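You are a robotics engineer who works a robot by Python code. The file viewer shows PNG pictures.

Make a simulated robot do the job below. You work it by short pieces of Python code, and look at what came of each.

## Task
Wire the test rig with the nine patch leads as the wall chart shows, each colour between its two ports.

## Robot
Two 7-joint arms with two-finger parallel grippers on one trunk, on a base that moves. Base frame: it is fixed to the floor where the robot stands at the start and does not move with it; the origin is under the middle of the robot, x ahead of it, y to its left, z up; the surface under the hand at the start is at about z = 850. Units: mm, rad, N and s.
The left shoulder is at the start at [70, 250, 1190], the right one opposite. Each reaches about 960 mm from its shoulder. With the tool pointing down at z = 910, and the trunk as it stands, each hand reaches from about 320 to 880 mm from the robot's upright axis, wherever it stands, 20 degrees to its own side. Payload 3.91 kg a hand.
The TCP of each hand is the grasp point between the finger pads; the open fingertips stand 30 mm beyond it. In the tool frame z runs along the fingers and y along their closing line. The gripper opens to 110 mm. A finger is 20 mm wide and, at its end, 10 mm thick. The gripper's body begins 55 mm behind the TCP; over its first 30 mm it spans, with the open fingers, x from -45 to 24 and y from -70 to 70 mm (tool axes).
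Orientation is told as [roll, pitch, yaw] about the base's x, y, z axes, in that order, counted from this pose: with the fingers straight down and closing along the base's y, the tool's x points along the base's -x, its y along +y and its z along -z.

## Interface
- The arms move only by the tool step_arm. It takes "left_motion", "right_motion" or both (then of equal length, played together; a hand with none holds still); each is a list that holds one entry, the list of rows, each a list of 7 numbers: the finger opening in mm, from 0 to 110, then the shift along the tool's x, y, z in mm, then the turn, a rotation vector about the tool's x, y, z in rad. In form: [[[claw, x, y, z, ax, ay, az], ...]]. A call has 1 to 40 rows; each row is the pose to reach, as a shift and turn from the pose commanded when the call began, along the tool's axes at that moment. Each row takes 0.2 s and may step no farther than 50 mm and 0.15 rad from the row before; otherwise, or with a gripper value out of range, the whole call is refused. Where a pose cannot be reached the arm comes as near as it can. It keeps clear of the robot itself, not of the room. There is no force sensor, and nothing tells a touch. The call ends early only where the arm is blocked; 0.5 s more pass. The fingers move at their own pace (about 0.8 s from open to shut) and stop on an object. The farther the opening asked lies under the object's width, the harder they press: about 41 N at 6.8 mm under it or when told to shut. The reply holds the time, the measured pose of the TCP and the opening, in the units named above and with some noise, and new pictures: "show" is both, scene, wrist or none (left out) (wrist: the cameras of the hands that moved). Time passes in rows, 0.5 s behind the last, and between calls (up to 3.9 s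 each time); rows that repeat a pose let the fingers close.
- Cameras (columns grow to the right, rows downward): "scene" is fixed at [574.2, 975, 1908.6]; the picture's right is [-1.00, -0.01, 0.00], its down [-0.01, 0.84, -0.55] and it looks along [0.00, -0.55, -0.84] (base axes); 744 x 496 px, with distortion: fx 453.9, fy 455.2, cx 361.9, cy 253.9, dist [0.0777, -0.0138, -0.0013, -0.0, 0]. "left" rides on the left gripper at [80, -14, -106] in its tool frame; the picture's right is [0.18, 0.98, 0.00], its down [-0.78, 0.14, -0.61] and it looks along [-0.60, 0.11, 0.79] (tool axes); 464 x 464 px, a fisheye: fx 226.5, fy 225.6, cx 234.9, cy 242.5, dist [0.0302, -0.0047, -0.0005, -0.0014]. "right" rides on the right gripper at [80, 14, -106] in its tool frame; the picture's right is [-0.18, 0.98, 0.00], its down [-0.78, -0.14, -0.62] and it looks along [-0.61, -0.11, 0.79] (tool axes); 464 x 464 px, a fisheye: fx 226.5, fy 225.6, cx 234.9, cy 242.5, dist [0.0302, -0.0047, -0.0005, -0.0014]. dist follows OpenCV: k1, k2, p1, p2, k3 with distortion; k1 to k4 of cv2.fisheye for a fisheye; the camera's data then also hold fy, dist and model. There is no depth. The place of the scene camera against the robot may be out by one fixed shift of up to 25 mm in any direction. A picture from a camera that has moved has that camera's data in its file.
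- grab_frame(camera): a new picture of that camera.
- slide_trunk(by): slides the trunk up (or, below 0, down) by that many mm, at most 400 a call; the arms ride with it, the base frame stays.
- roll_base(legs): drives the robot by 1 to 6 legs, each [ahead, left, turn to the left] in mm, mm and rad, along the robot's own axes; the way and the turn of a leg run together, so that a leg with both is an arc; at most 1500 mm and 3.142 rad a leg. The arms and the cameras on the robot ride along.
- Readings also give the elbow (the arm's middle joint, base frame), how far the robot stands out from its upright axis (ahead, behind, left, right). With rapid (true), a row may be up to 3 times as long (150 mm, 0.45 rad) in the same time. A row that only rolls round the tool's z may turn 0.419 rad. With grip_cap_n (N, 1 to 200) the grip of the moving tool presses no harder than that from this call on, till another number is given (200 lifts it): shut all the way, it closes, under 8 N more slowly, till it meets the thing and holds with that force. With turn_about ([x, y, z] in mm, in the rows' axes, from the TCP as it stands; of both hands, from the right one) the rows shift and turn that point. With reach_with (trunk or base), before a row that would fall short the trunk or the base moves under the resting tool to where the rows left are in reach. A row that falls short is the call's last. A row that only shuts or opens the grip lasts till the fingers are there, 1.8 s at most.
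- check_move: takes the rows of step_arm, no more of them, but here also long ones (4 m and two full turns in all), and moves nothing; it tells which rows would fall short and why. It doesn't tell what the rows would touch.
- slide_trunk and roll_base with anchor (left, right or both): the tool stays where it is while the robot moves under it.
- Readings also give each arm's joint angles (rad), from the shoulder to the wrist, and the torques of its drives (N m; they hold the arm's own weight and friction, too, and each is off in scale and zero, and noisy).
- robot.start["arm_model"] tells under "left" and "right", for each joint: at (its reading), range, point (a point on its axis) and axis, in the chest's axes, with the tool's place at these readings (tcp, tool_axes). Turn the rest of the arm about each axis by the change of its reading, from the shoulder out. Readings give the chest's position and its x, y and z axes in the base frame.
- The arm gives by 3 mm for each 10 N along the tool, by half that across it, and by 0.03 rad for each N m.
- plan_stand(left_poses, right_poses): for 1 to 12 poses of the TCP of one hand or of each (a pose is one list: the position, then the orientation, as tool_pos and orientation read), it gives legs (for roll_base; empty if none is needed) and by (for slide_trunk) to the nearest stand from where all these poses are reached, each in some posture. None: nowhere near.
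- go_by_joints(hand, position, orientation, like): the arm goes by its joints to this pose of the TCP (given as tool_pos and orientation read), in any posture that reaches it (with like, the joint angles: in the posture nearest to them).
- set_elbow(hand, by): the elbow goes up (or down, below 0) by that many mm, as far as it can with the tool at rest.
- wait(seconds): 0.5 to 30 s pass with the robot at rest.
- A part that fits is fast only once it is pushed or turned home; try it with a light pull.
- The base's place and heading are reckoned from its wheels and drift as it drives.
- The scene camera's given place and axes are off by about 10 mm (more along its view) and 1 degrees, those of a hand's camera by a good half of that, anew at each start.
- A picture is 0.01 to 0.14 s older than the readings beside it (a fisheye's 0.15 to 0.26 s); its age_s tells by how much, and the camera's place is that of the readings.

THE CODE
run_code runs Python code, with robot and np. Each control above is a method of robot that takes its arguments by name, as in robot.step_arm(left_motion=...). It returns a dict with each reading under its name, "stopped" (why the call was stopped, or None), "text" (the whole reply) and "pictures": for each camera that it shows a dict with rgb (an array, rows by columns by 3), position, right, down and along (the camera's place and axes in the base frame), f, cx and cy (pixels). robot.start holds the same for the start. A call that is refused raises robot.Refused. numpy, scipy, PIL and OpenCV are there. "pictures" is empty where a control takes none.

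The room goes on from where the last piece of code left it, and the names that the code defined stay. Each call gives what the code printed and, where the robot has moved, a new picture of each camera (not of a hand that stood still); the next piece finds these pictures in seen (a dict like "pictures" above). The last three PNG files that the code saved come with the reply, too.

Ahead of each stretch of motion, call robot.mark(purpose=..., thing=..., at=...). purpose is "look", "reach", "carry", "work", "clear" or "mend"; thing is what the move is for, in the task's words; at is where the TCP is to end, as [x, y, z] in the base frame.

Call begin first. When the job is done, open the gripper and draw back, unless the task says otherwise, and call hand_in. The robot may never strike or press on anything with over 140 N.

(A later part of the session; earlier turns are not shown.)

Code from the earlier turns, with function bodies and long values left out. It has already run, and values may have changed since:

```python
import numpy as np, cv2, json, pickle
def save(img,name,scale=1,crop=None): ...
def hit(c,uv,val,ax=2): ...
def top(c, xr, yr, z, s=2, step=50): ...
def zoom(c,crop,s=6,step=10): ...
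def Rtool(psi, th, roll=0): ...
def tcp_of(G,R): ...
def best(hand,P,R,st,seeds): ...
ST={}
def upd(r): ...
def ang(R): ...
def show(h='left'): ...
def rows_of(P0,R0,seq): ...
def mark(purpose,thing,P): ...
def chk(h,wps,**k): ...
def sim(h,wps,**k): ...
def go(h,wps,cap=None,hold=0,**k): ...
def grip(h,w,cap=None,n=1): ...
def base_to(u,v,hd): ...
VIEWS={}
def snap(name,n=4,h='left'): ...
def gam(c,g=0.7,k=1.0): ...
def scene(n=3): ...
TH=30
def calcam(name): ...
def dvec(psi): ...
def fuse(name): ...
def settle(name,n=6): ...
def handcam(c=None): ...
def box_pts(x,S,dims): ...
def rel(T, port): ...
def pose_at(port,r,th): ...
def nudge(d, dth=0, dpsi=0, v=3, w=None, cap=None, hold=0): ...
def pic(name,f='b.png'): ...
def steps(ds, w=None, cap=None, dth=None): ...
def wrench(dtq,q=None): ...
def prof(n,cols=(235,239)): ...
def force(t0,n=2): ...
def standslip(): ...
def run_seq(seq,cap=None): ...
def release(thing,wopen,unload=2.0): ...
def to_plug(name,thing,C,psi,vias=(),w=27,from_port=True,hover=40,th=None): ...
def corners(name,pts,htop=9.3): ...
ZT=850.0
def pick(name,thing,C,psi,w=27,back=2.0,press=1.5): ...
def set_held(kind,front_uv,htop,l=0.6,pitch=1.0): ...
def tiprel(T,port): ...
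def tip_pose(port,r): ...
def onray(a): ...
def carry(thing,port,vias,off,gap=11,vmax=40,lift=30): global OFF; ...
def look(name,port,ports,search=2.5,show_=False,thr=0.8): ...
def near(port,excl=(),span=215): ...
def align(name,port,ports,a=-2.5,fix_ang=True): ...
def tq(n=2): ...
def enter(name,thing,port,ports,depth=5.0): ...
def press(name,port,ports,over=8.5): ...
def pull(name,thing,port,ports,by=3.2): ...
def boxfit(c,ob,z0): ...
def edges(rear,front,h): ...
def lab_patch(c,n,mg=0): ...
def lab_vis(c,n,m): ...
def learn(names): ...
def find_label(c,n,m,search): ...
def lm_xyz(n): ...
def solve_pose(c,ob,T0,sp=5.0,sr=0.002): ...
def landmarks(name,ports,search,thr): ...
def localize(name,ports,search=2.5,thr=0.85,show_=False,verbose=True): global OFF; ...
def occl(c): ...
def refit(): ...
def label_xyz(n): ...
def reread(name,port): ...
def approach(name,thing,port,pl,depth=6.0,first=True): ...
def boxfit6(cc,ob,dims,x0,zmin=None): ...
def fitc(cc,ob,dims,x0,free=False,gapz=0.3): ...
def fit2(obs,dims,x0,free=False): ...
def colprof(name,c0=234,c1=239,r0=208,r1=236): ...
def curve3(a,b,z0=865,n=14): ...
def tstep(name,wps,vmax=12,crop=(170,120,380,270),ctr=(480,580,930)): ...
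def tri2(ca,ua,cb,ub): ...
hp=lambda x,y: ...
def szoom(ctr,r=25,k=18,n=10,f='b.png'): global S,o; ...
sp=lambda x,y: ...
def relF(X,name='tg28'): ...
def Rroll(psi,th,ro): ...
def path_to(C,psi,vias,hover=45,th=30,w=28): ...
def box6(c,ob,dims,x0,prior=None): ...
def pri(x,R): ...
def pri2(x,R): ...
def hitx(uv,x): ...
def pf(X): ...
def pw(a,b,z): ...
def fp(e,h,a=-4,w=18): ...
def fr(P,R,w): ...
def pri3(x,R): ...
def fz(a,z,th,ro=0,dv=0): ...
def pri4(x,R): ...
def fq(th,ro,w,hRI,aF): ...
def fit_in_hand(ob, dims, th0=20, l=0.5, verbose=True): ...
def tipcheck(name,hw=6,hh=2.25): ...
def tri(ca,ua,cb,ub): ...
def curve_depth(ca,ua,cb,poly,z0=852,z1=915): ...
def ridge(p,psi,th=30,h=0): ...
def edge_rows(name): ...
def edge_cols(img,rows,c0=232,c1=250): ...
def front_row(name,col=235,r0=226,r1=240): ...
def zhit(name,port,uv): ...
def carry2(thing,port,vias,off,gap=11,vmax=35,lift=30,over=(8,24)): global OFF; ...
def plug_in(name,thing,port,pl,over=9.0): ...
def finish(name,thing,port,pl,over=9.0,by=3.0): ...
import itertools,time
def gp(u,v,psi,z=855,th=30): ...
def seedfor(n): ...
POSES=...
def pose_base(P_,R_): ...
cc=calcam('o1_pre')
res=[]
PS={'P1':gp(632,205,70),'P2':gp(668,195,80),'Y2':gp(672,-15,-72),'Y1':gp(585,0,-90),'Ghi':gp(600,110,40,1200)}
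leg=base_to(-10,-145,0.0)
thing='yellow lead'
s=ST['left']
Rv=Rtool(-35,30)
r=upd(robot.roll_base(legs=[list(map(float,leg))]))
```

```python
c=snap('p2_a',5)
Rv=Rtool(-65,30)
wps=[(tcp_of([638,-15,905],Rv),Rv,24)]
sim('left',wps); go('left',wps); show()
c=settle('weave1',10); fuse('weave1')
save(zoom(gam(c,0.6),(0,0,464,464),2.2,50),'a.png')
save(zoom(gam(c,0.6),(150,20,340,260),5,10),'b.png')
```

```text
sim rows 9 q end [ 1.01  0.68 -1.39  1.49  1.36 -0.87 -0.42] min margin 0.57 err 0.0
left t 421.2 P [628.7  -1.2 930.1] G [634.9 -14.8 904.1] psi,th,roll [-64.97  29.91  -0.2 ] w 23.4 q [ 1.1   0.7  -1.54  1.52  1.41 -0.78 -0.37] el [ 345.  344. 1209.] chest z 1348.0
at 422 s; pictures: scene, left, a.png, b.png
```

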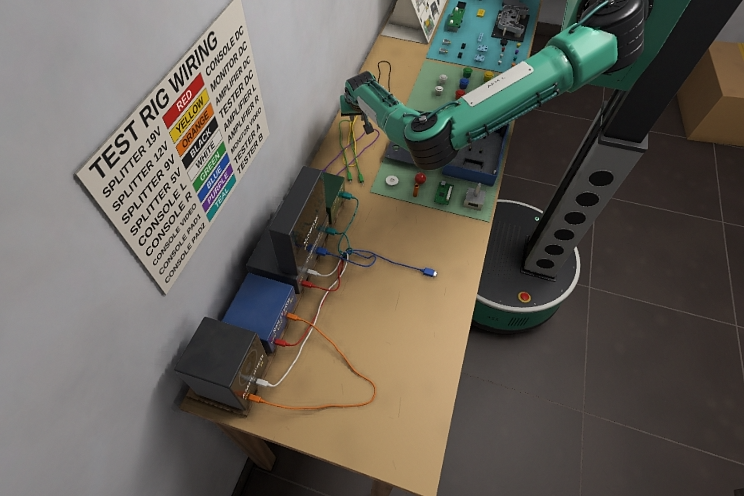

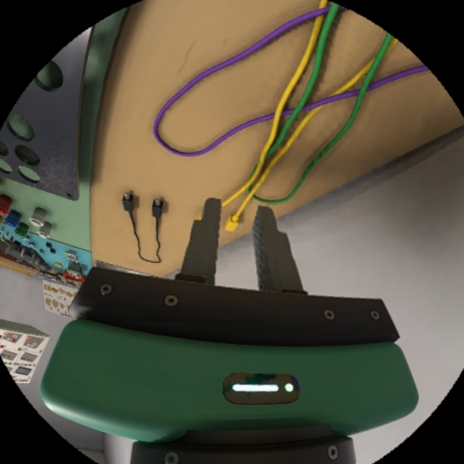

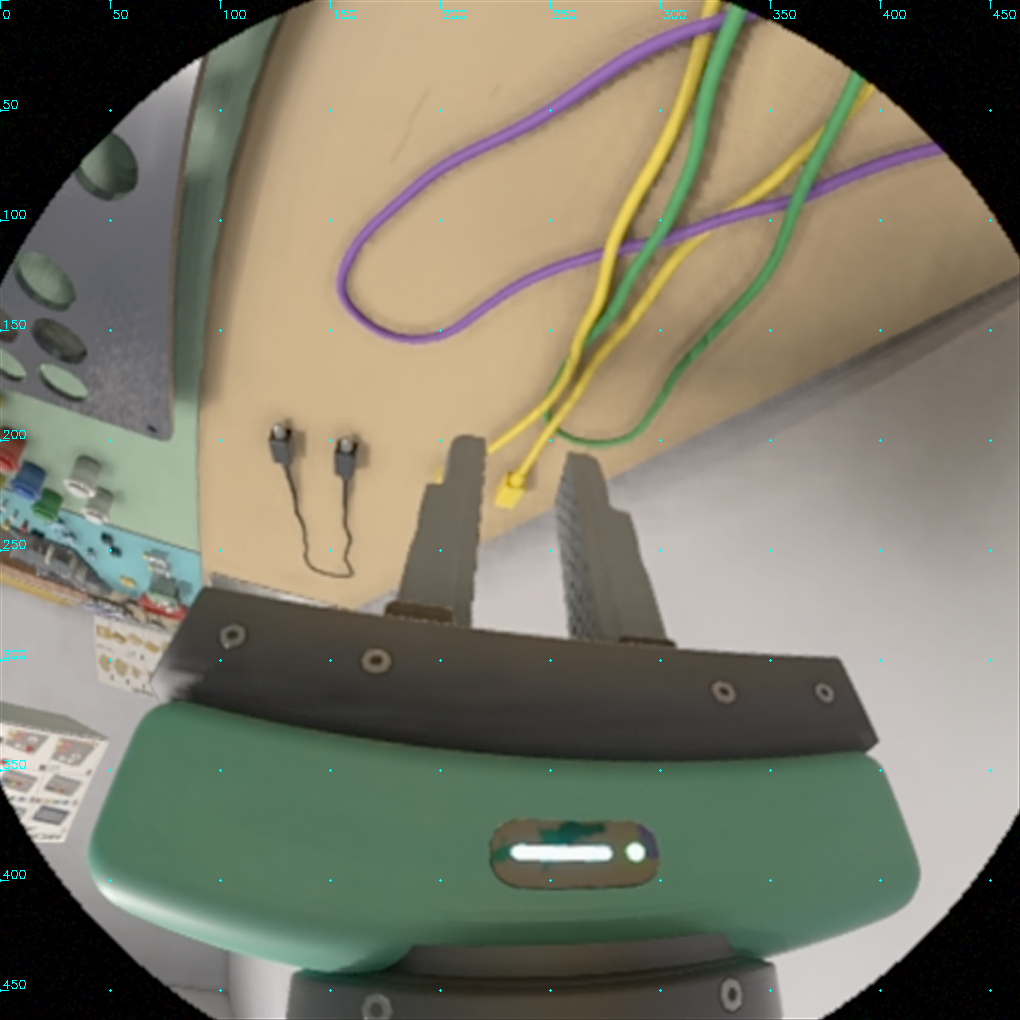

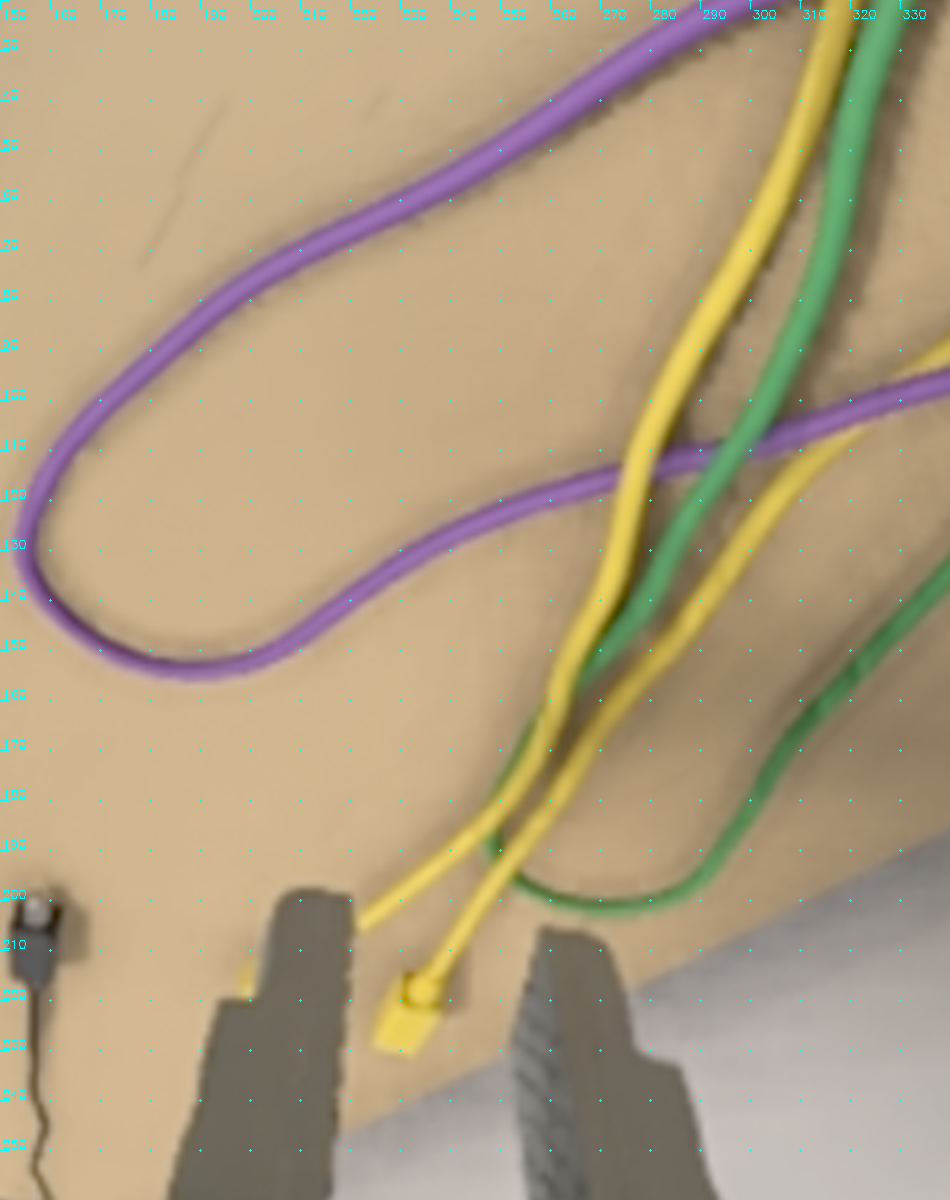

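```python
save(zoom(gam(VIEWS['weave1'],0.6),(280,0,440,120),7,10),'a.png')
save(np.vstack([zoom(gam(VIEWS[n],0.6),cr_,11,10) for n,cr_ in (('t0B_e',(15,165,115,215)),('t0_c',(10,165,110,215)))]),'b.png')
save(zoom(gam(VIEWS['p2_a'],0.6),(170,130,270,230),10,10),'c.png')
```

```text
at 422 s; pictures: a.png, b.png, c.png
```

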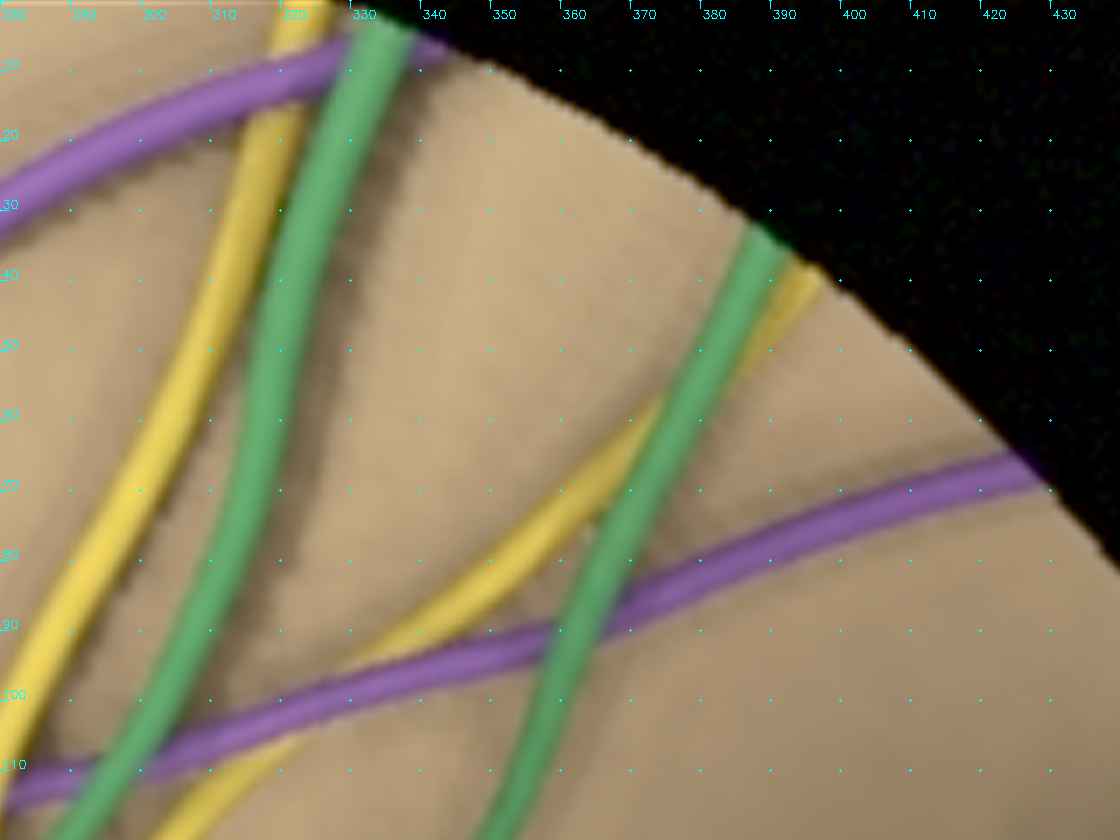

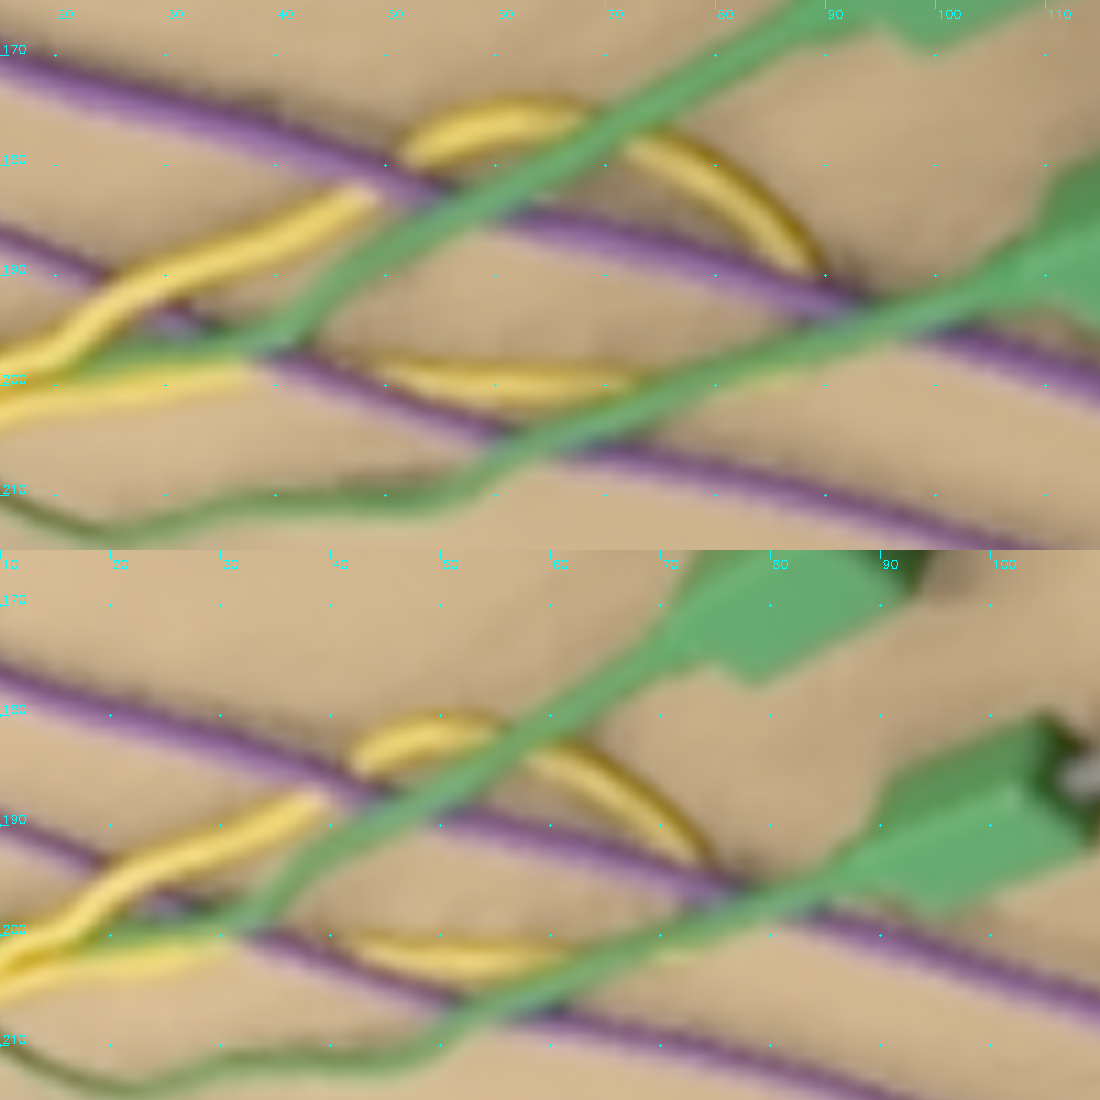

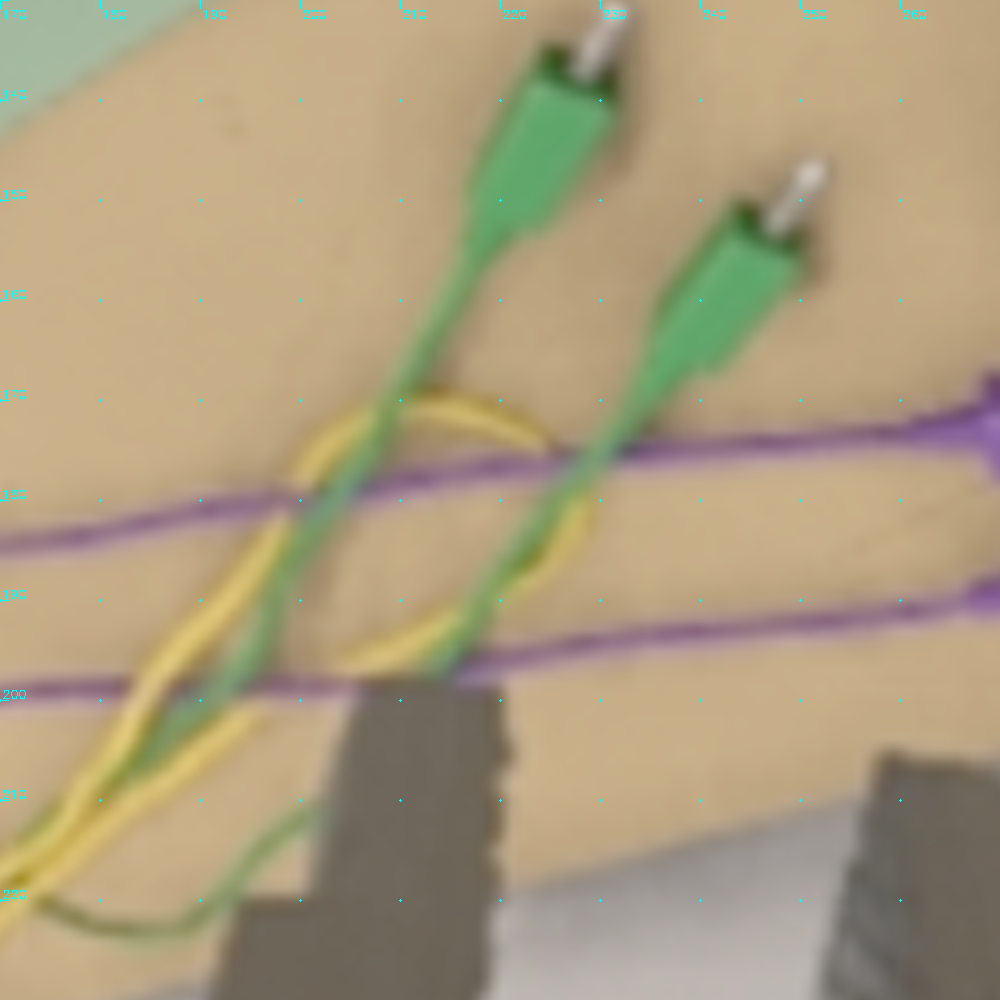

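```python
cw=calcam('weave1')
save(top(gam(cw,0.6),(520,740),(-190,130),ZT+3,3.6,20),'a.png')
print('Y2',hit(cw,[(231,214.5),(238.5,215.5),(224.5,229),(233,231)],859).round(0))
print('back edge',hit(cw,[(300,214),(400,153)],850).round(0))
```

```text
Y2 [[ 671.  -87.  859.]
 [ 679.  -84.  859.]
 [ 685. -124.  859.]
 [ 696. -121.  859.]]
back edge [[736. -45. 850.]
 [720.  82. 850.]]
at 422 s; pictures: a.png
```

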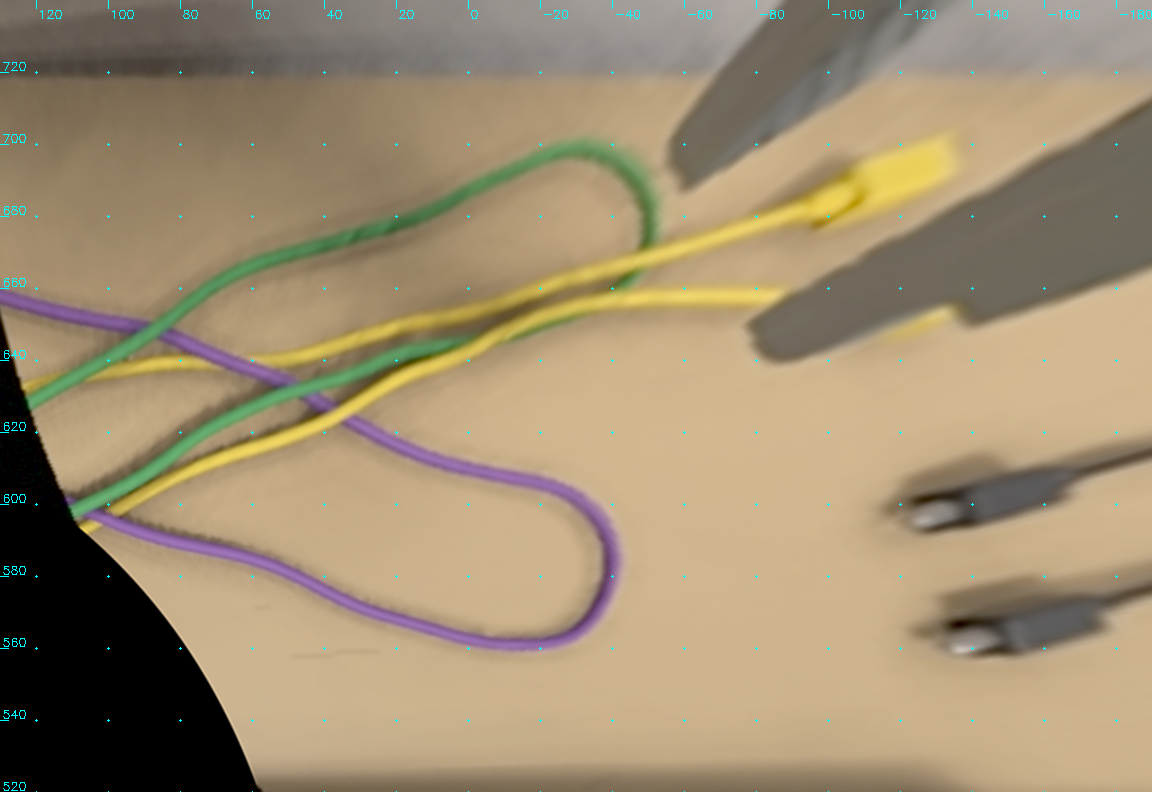

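```python
thing='yellow lead, rear plug'
def hover_at(name,thing,C,psi,w=24,hover=32,vias=(),purpose='reach',lift=None,vmax=None):
    s=ST['left']; Rg=Rtool(psi,TH); F=np.array([C[0],C[1],ZT+5])-2*dvec(psi)
    wps=([] if lift is None else [(s['P']+[0,0,lift],s['R'],None,18)])+[(tcp_of(f,Rtool(p,TH)),Rtool(p,TH),w) for f,p in vias]+[(tcp_of(F+[0,0,hover],Rg),Rg,w)]
    kw={} if vmax is None else dict(vmax=vmax)
    sim('left',wps,**kw); mark(purpose,thing,tcp_of(F,Rg)); go('left',wps,**kw); show()
    c=settle(name+'_pre',4); fuse(name+'_pre'); save(zoom(gam(c,0.6),(180,110,300,230),9,10),'b.png')
hover_at('y2s',thing,(686,-111),-63,w=24,hover=32)
```

```text
sim rows 5 q end [ 1.05  0.43 -1.44  1.25  1.32 -0.84 -0.34] min margin 0.83 err 0.0
left t 423.0 P [680.2 -96.2 915.2] G [ 686.7 -109.7  889.2] psi,th,roll [-63.6   29.91  -0.4 ] w 23.4 q [ 1.12  0.43 -1.54  1.26  1.4  -0.79 -0.33] el [ 396.  247. 1186.] chest z 1350.0
at 424 s; pictures: scene, left, b.png
```

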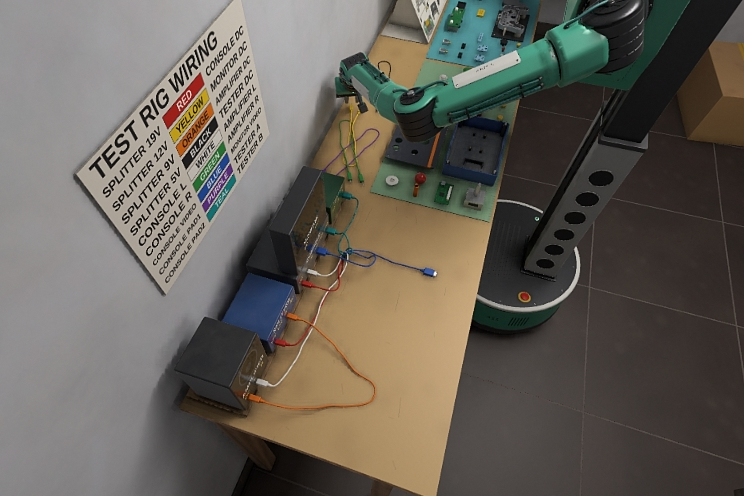

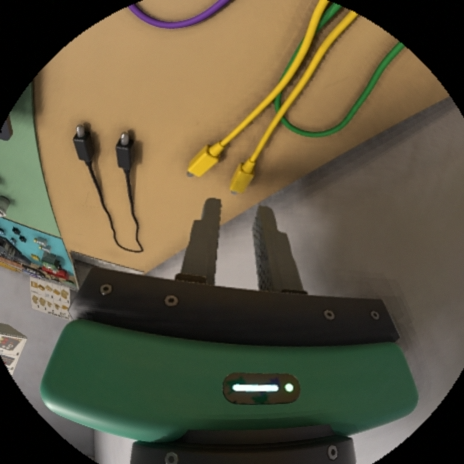

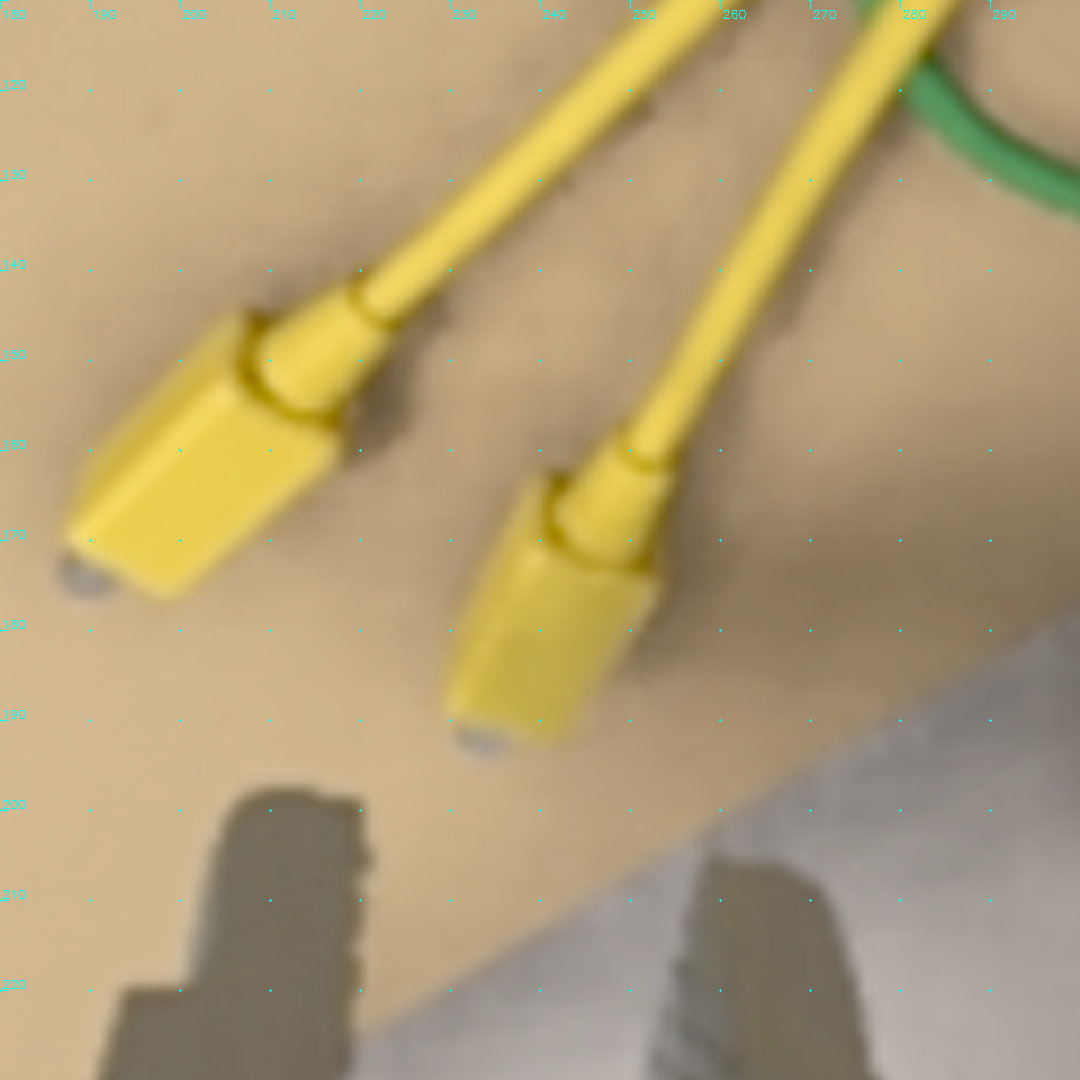

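```python
C,psi=corners('y2s_pre',[(239.5,170.5),(253.5,174.3),(229.5,189),(242.5,193)],9)
CY1,psY1=corners('y2s_pre',[(206,151.5),(218.5,159),(187,170),(199,177)],9)
def stow(name,thing,C,psi,Cto,psito,vias,w=23,wopen=21):
    Rg=Rtool(psi,TH); F=np.array([C[0],C[1],ZT+5.3])-1*dvec(psi)
    mark('reach',thing,tcp_of(F,Rg)); go('left',[(tcp_of(F+[0,0,16],Rg),Rg,w,14),(tcp_of(F,Rg),Rg,w,8)])
    grip('left',0); print('w',ST['left']['w'])
    if ST['left']['w']<8: return False
    R2=Rtool(psito,TH); F2=np.array([Cto[0],Cto[1],ZT+6])-1*dvec(psito)
    wps=[(tcp_of(F+[0,0,22]-4*dvec(psi),Rg),Rg,0,16)]+[(tcp_of(f,Rtool(p,TH)),Rtool(p,TH),0) for f,p in vias]+[(tcp_of(F2+[0,0,14],R2),R2,0),(tcp_of(F2,R2),R2,0,8)]
    mark('carry',thing,tcp_of(F2,R2)); go('left',wps,vmax=22); show()
    c=snap(name+'_set',4); save(zoom(gam(c,0.6),(0,0,464,464),2.2,50),'a.png'); return True
stow('y2s',thing,C,-65,(673,-19),-77,[((676,-50,900),-70),((673,-10,895),-77)])
```

```text
C [ 688.5 -111.8  859. ] psi -71.6 L 25.4 W 10.7 11.4
C [ 655.5 -113.8  859. ] psi -93.1 L 26.3 W 10.5 11.3
w 10.8
left t 428.9 P [669.7  -3.4 882.4] G [673.3 -17.9 856.4] psi,th,roll [-77.21  29.97   0.55] w 10.8 q [ 1.05  0.55 -1.48  1.19  1.64 -0.85 -0.89] el [ 362.  293. 1175.] chest z 1350.0
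at 429 s; pictures: scene, left, a.png
```

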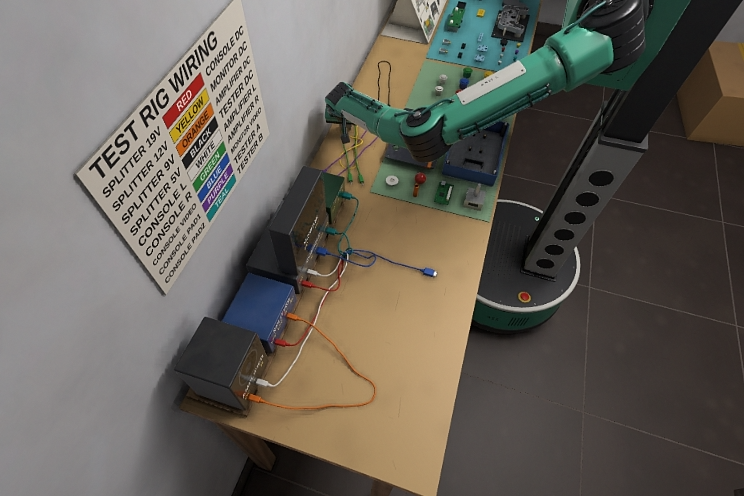

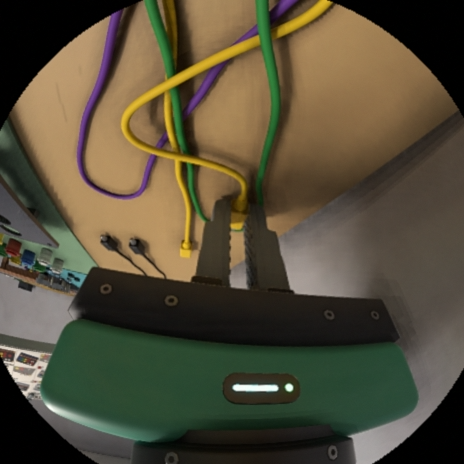

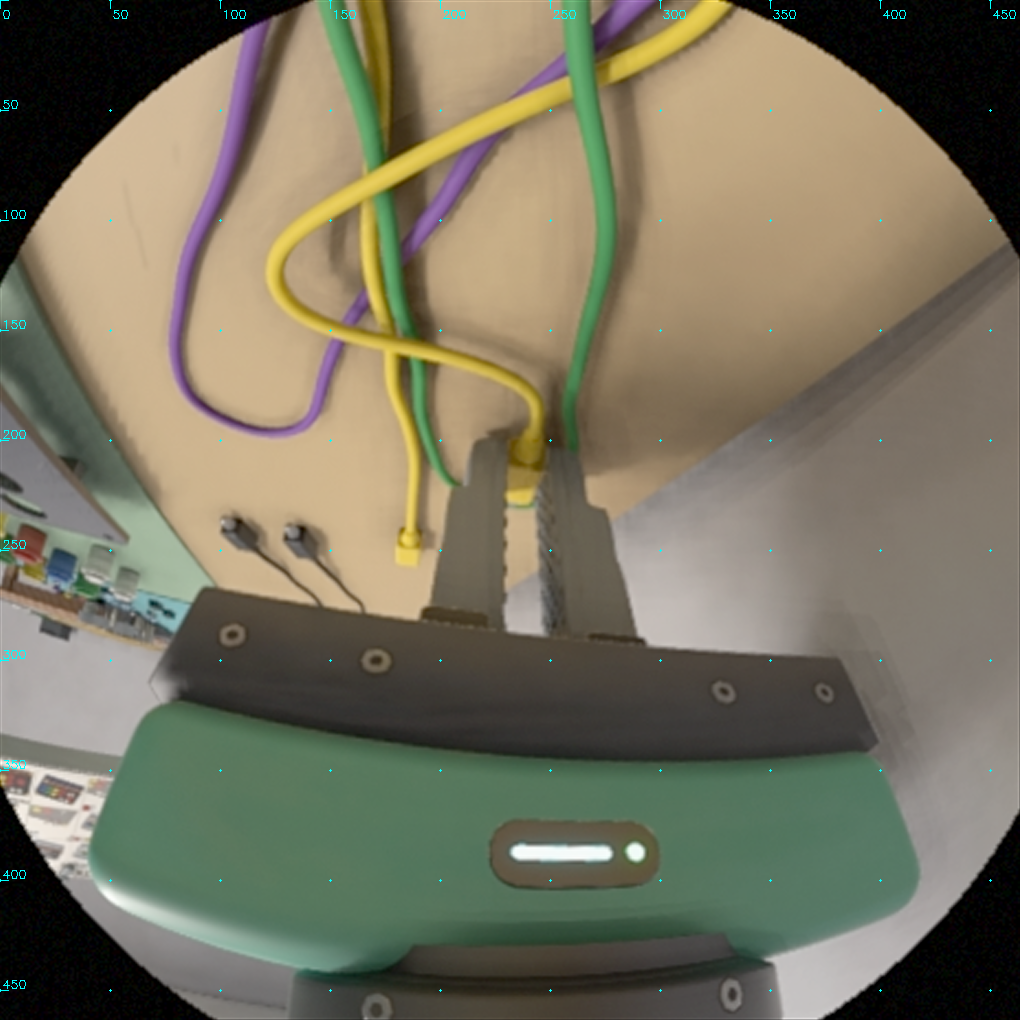

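```python
s=ST['left']; mark('clear',thing,s['P']+[0,0,30]); run_seq([(s['P'],s['R'],21)])
thing='yellow lead, front plug'
hover_at('y1s',thing,CY1,-90,w=23,hover=30,lift=28,vias=[((662,-70,895),-85)])
save(zoom(gam(VIEWS['y1s_pre'],0.6),(0,0,464,464),2.2,50),'a.png')
```

```text
sim rows 6 q end [ 1.03  0.4  -1.36  1.16  1.56 -1.03 -0.98] min margin 0.80 err 0.0
left t 431.7 P [657.4 -95.7 908.4] G [ 657.2 -110.6  882.4] psi,th,roll [-90.01  29.79  -0.4 ] w 22.7 q [ 1.09  0.41 -1.49  1.16  1.65 -0.96 -0.97] el [ 392.  238. 1176.] chest z 1350.0
at 432 s; pictures: scene, left, b.png, a.png
```

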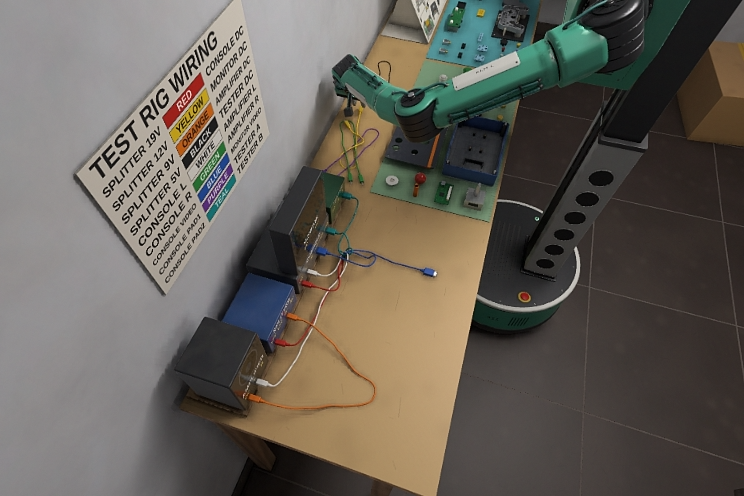

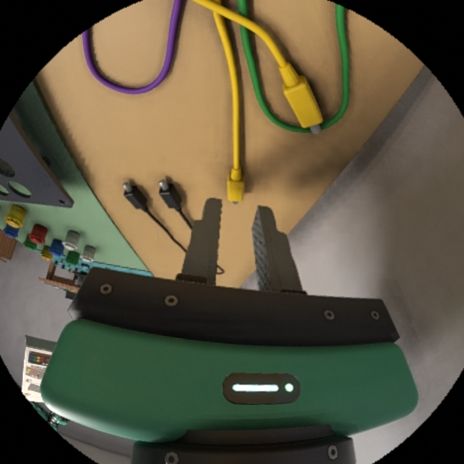

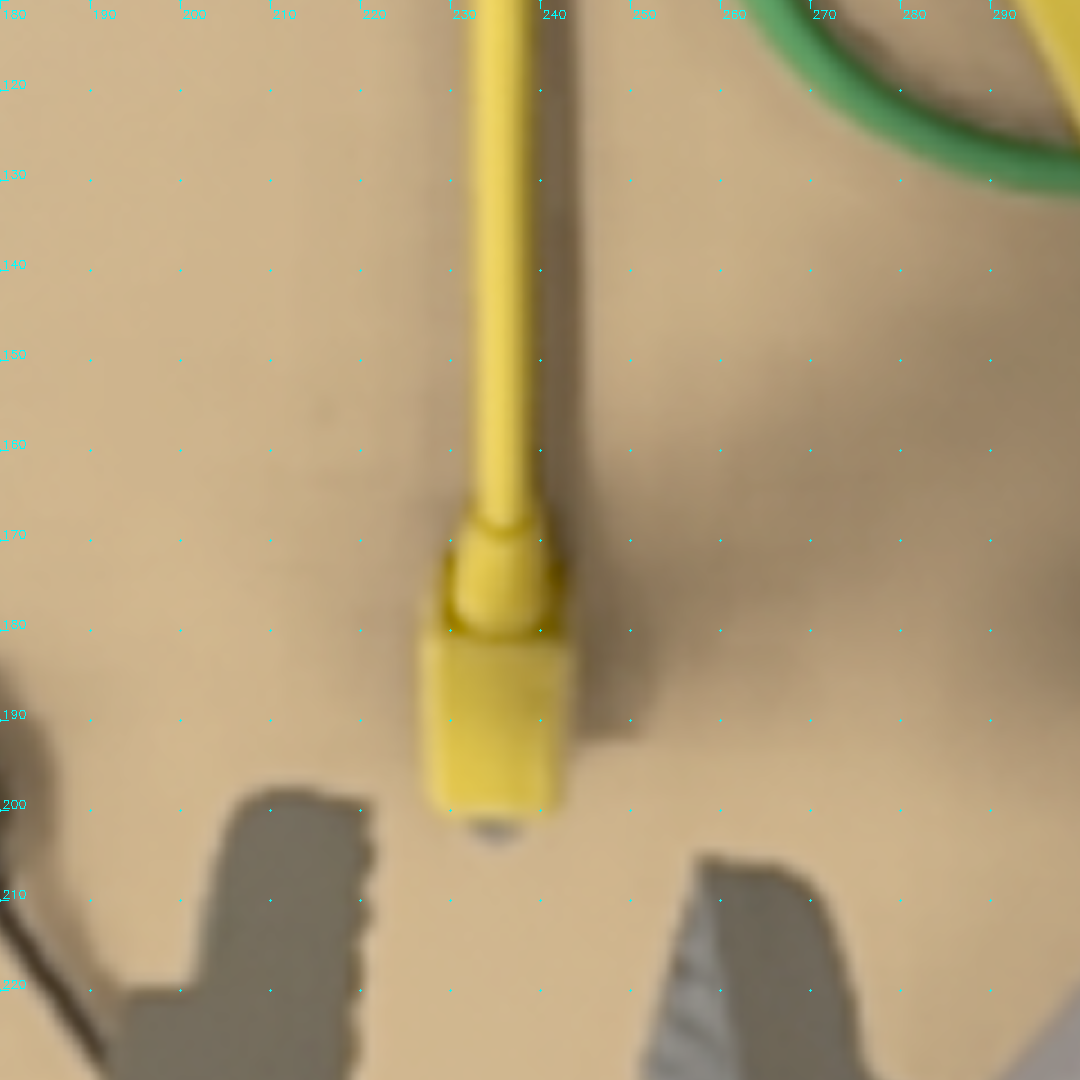

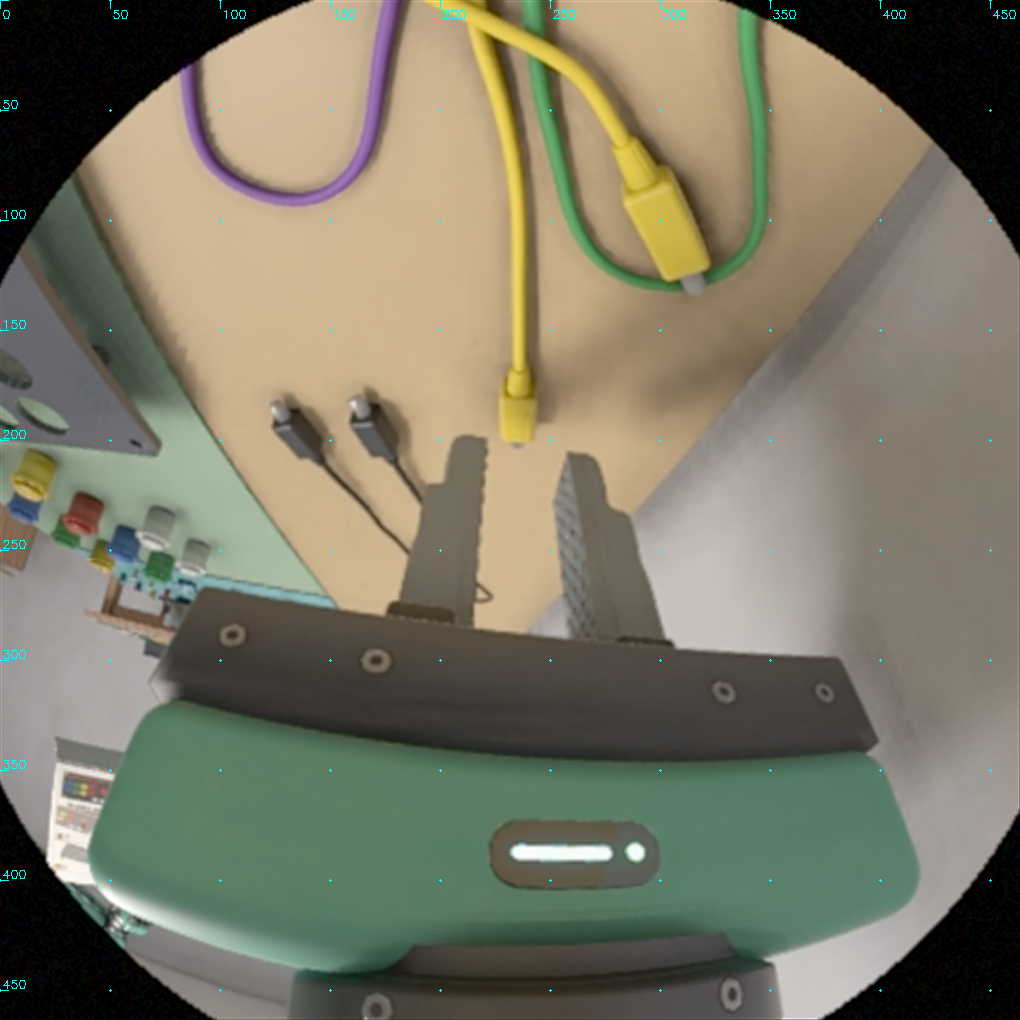

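```python
C,psi=corners('y1s_pre',[(227,180.5),(243.7,181.3),(227.7,200),(242.5,201)],9)
stow('y1s',thing,C,psi,(587,3),-97,[((618,-75,892),-92),((585,-20,892),-97)])
S=scene(8); save(top(gam(S),(480,740),(-200,260),ZT+3,2.5,20),'b.png')
```

```text
C [ 654.2 -116.7  859. ] psi -81.2 L 25.7 W 11.9 12.0
w 10.7
left t 437.1 P [588.9  18.9 884.3] G [587.5   4.  858.3] psi,th,roll [-96.89  29.97   0.69] w 10.7 q [ 1.01  0.68 -1.48  1.38  1.7  -0.96 -1.19] el [ 330.  336. 1179.] chest z 1350.0
at 437 s; pictures: scene, left, a.png, b.png
```

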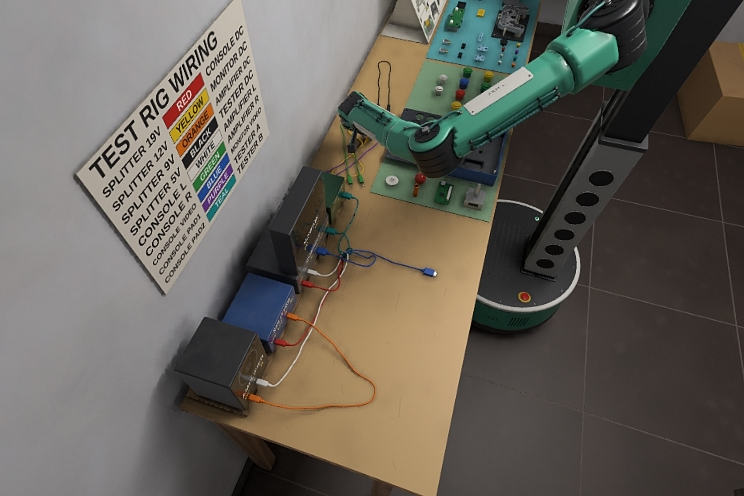

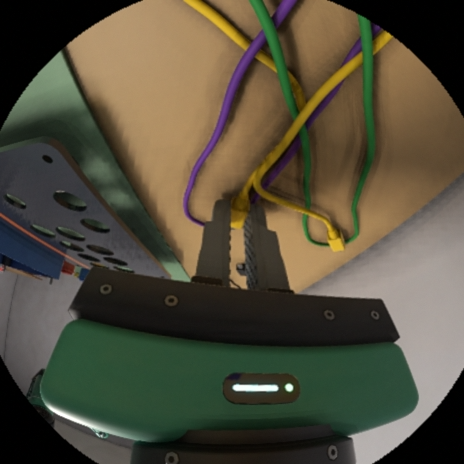

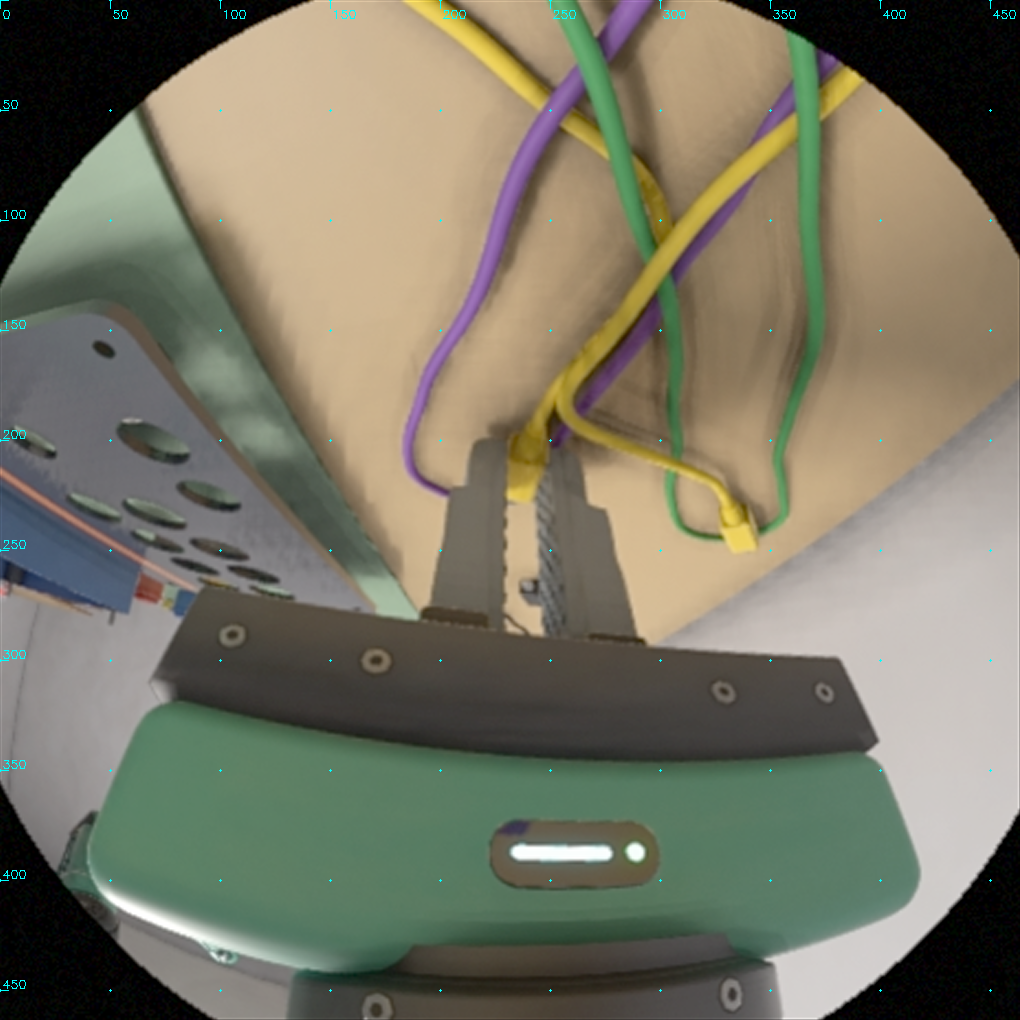

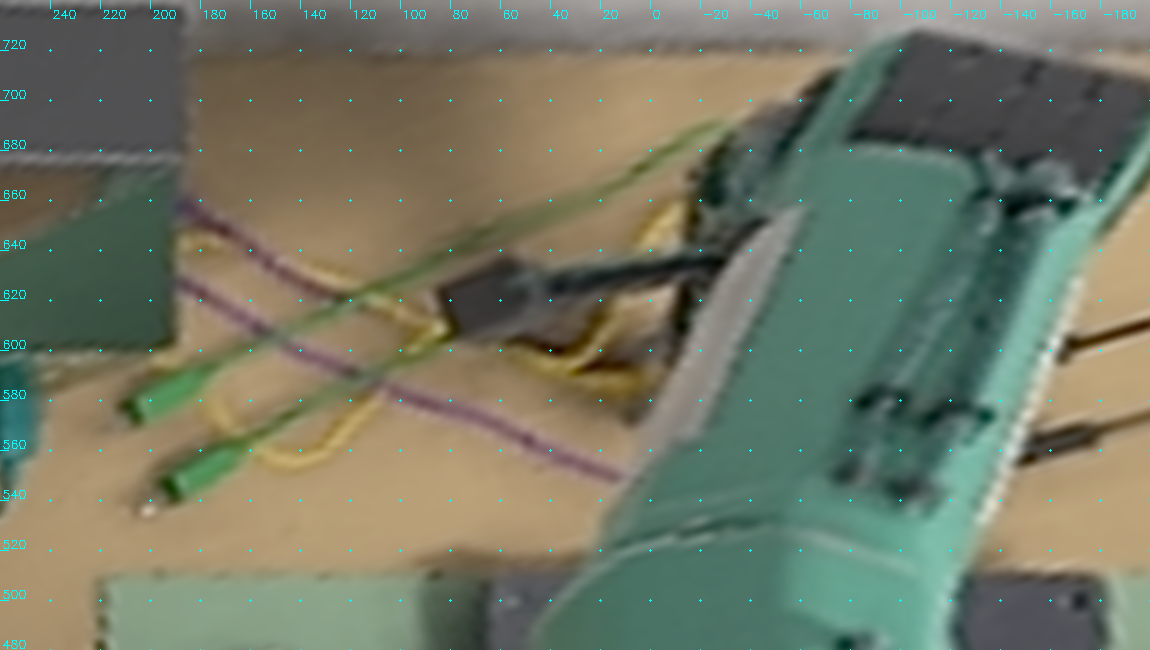

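```python
s=ST['left']; mark('clear',thing,s['P']+[0,0,30]); run_seq([(s['P'],s['R'],19)])
CK,psK=corners('y1s_pre',[(143,201),(149.5,198),(125,190),(132,186)],9)
print(hit(calcam('y2s_pre'),[(84,148),(125,155)],857).round(1))
s=ST['left']
def wps_hover(C,psi,w=24,hover=32,vias=(),lift=None):
    s=ST['left']; Rg=Rtool(psi,TH); F=np.array([C[0],C[1],ZT+5])-2*dvec(psi)
    return ([] if lift is None else [(s['P']+[0,0,lift],s['R'],None,18)])+[(tcp_of(f,Rtool(p,TH)),Rtool(p,TH),w) for f,p in vias]+[(tcp_of(F+[0,0,hover],Rg),Rg,w)]
viasK=[((590,-25,915),-60),((585,-70,925),0),((575,-120,915),60)]
w_=wps_hover((565,-152),100,vias=viasK,lift=30); sim('left',w_)
def check(wps):
    s=ST['left']; seq=[(P_,R_,20) for P_,R_,*_ in wps]
    r=robot.check_move(left_motion=[rows_of(s['P'],s['R'],seq)]); print(r['text'][:500])
check(w_+[gp(565,-152,100)])
```

```text
C [ 572.1 -140.5  859. ] psi 130.7 L 20.4 W 10.1 11.3
[[ 568.3 -151.5  857. ]
 [ 602.3 -141.   857. ]]
sim rows 31 q end [ 0.85 -0.12 -1.11  1.    0.46 -2.01  2.64] min margin 0.00 err 4.6
left hand would fall short: row 5, 6 (row 5: joint 7 at its end (1 is at the shoulder); short by 5.0 mm and 0.506 rad; another posture of the arm reaches the last pose; with reach_with the robot looks for a place from which the rows are in reach)
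at 438 s; pictures: scene, left
```

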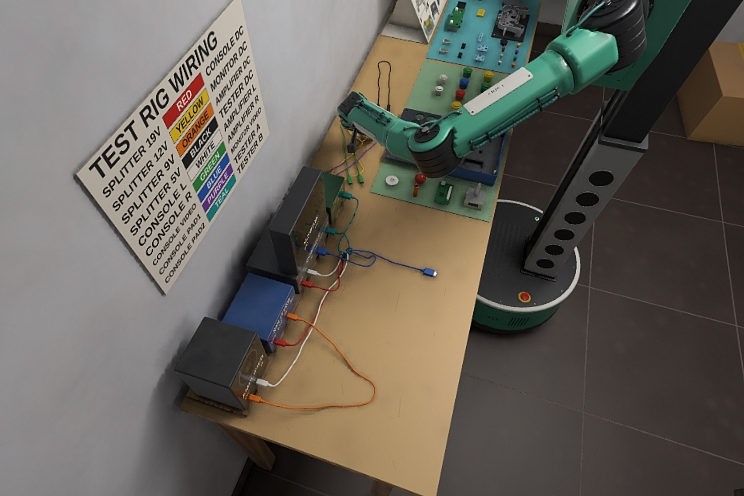

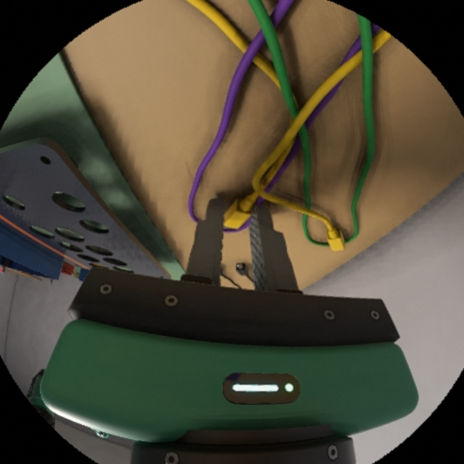

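```python
def check(wps,**k):
    s=ST['left']; seq=chk('left',wps,**k)
    if len(seq)>40: seq=[seq[i] for i in np.unique(np.linspace(0,len(seq)-1,40).round().astype(int))]
    r=robot.check_move(left_motion=[rows_of(s['P'],s['R'],[(P_,R_,20) for P_,R_,_ in seq])]); print(len(seq),r['text'][:400])
for ps in (100,90,80,70):
    check(wps_hover((567,-152),ps,vias=viasK,lift=30)+[(*gp(567,-152,ps),24)])
for ps,th in ((100,20),(100,12),(90,20)):
    check(wps_hover((567,-152),60,vias=viasK[:2],lift=30)+[(*gp(567,-152,ps,885,th),24),(*gp(567,-152,ps,855,th),24)])
```

```text
31 rows; left hand would fall short: row 27, 28, 29, 30, 31 (row 27: joint 7 at its end (1 is at the shoulder); short by 2.0 mm and 0.785 rad; another posture of the arm reaches the last pose; with reach_with the robot looks for a place from which the rows are in reach)
31 left hand would fall short: row 27, 28, 29, 30, 31 (row 27: joint 7 at its end (1 is at the shoulder); short by 1.0 mm and 0.785 rad; another posture of the arm reaches the last pose; with reach_with the robot looks for a place from which the rows are in reach)
30 rows; left hand would fall short: row 28, 29, 30 (row 28: joint 7 at its end (1 is at the shoulder); short by 3.0 mm and 0.75 rad; another posture of the arm reaches the last pose; with reach_with the robot looks for a place from which the rows are in reach)
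30 left hand would fall short: row 28, 29, 30 (row 28: joint 7 at its end (1 is at the shoulder); short by 3.0 mm and 0.75 rad; another posture of the arm reaches the last pose; with reach_with the robot looks for a place from which the rows are in reach)
29 rows; every row is in reach
29 every row is in reach
27 rows; every row is in reach
27 every row is in reach
31 rows; left hand would fall short: row 27, 28, 29, 30, 31 (row 27: joint 7 at its end (1 is at the shoulder); short by 1.0 mm and 0.75 rad; another posture of the arm reaches the last pose; with reach_with the robot looks for a place from which the rows are in reach)
31 left hand would fall short: row 27, 28, 29, 30, 31 (row 27: joint 7 at its end (1 is at the shoulder); short by 3.0 mm and 0.75 rad; another posture of the arm reaches the last pose; with reach_with the robot looks for a place from which the rows are in reach)
32 rows; left hand would fall short: row 28, 29, 30, 31, 32 (row 28: joint 7 at its end (1 is at the shoulder); short by 0.0 mm and 0.698 rad; another posture of the arm reaches the last pose; with reach_with the robot looks for a place from which the rows are in reach)
32 left hand would fall short: row 28, 29, 30, 31, 32 (row 28: joint 7 at its end (1 is at the shoulder); short by 0.0 mm and 0.698 rad; another posture of the arm reaches the last pose; with reach_with the robot looks for a place from which the rows are in reach)
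30 rows; left hand would fall short: row 28, 29, 30 (row 28: joint 7 at its end (1 is at the shoulder); short by 1.0 mm and 0.698 rad; another posture of the arm reaches the last pose; with reach_with the robot looks for a place from which the rows are in reach)
30 left hand would fall short: row 28, 29, 30 (row 28: joint 7 at its end (1 is at the shoulder); short by 1.0 mm and 0.716 rad; another posture of the arm reaches the last pose; with reach_with the robot looks for a place from which the rows are in reach)
at 438 s; pictures: scene
```

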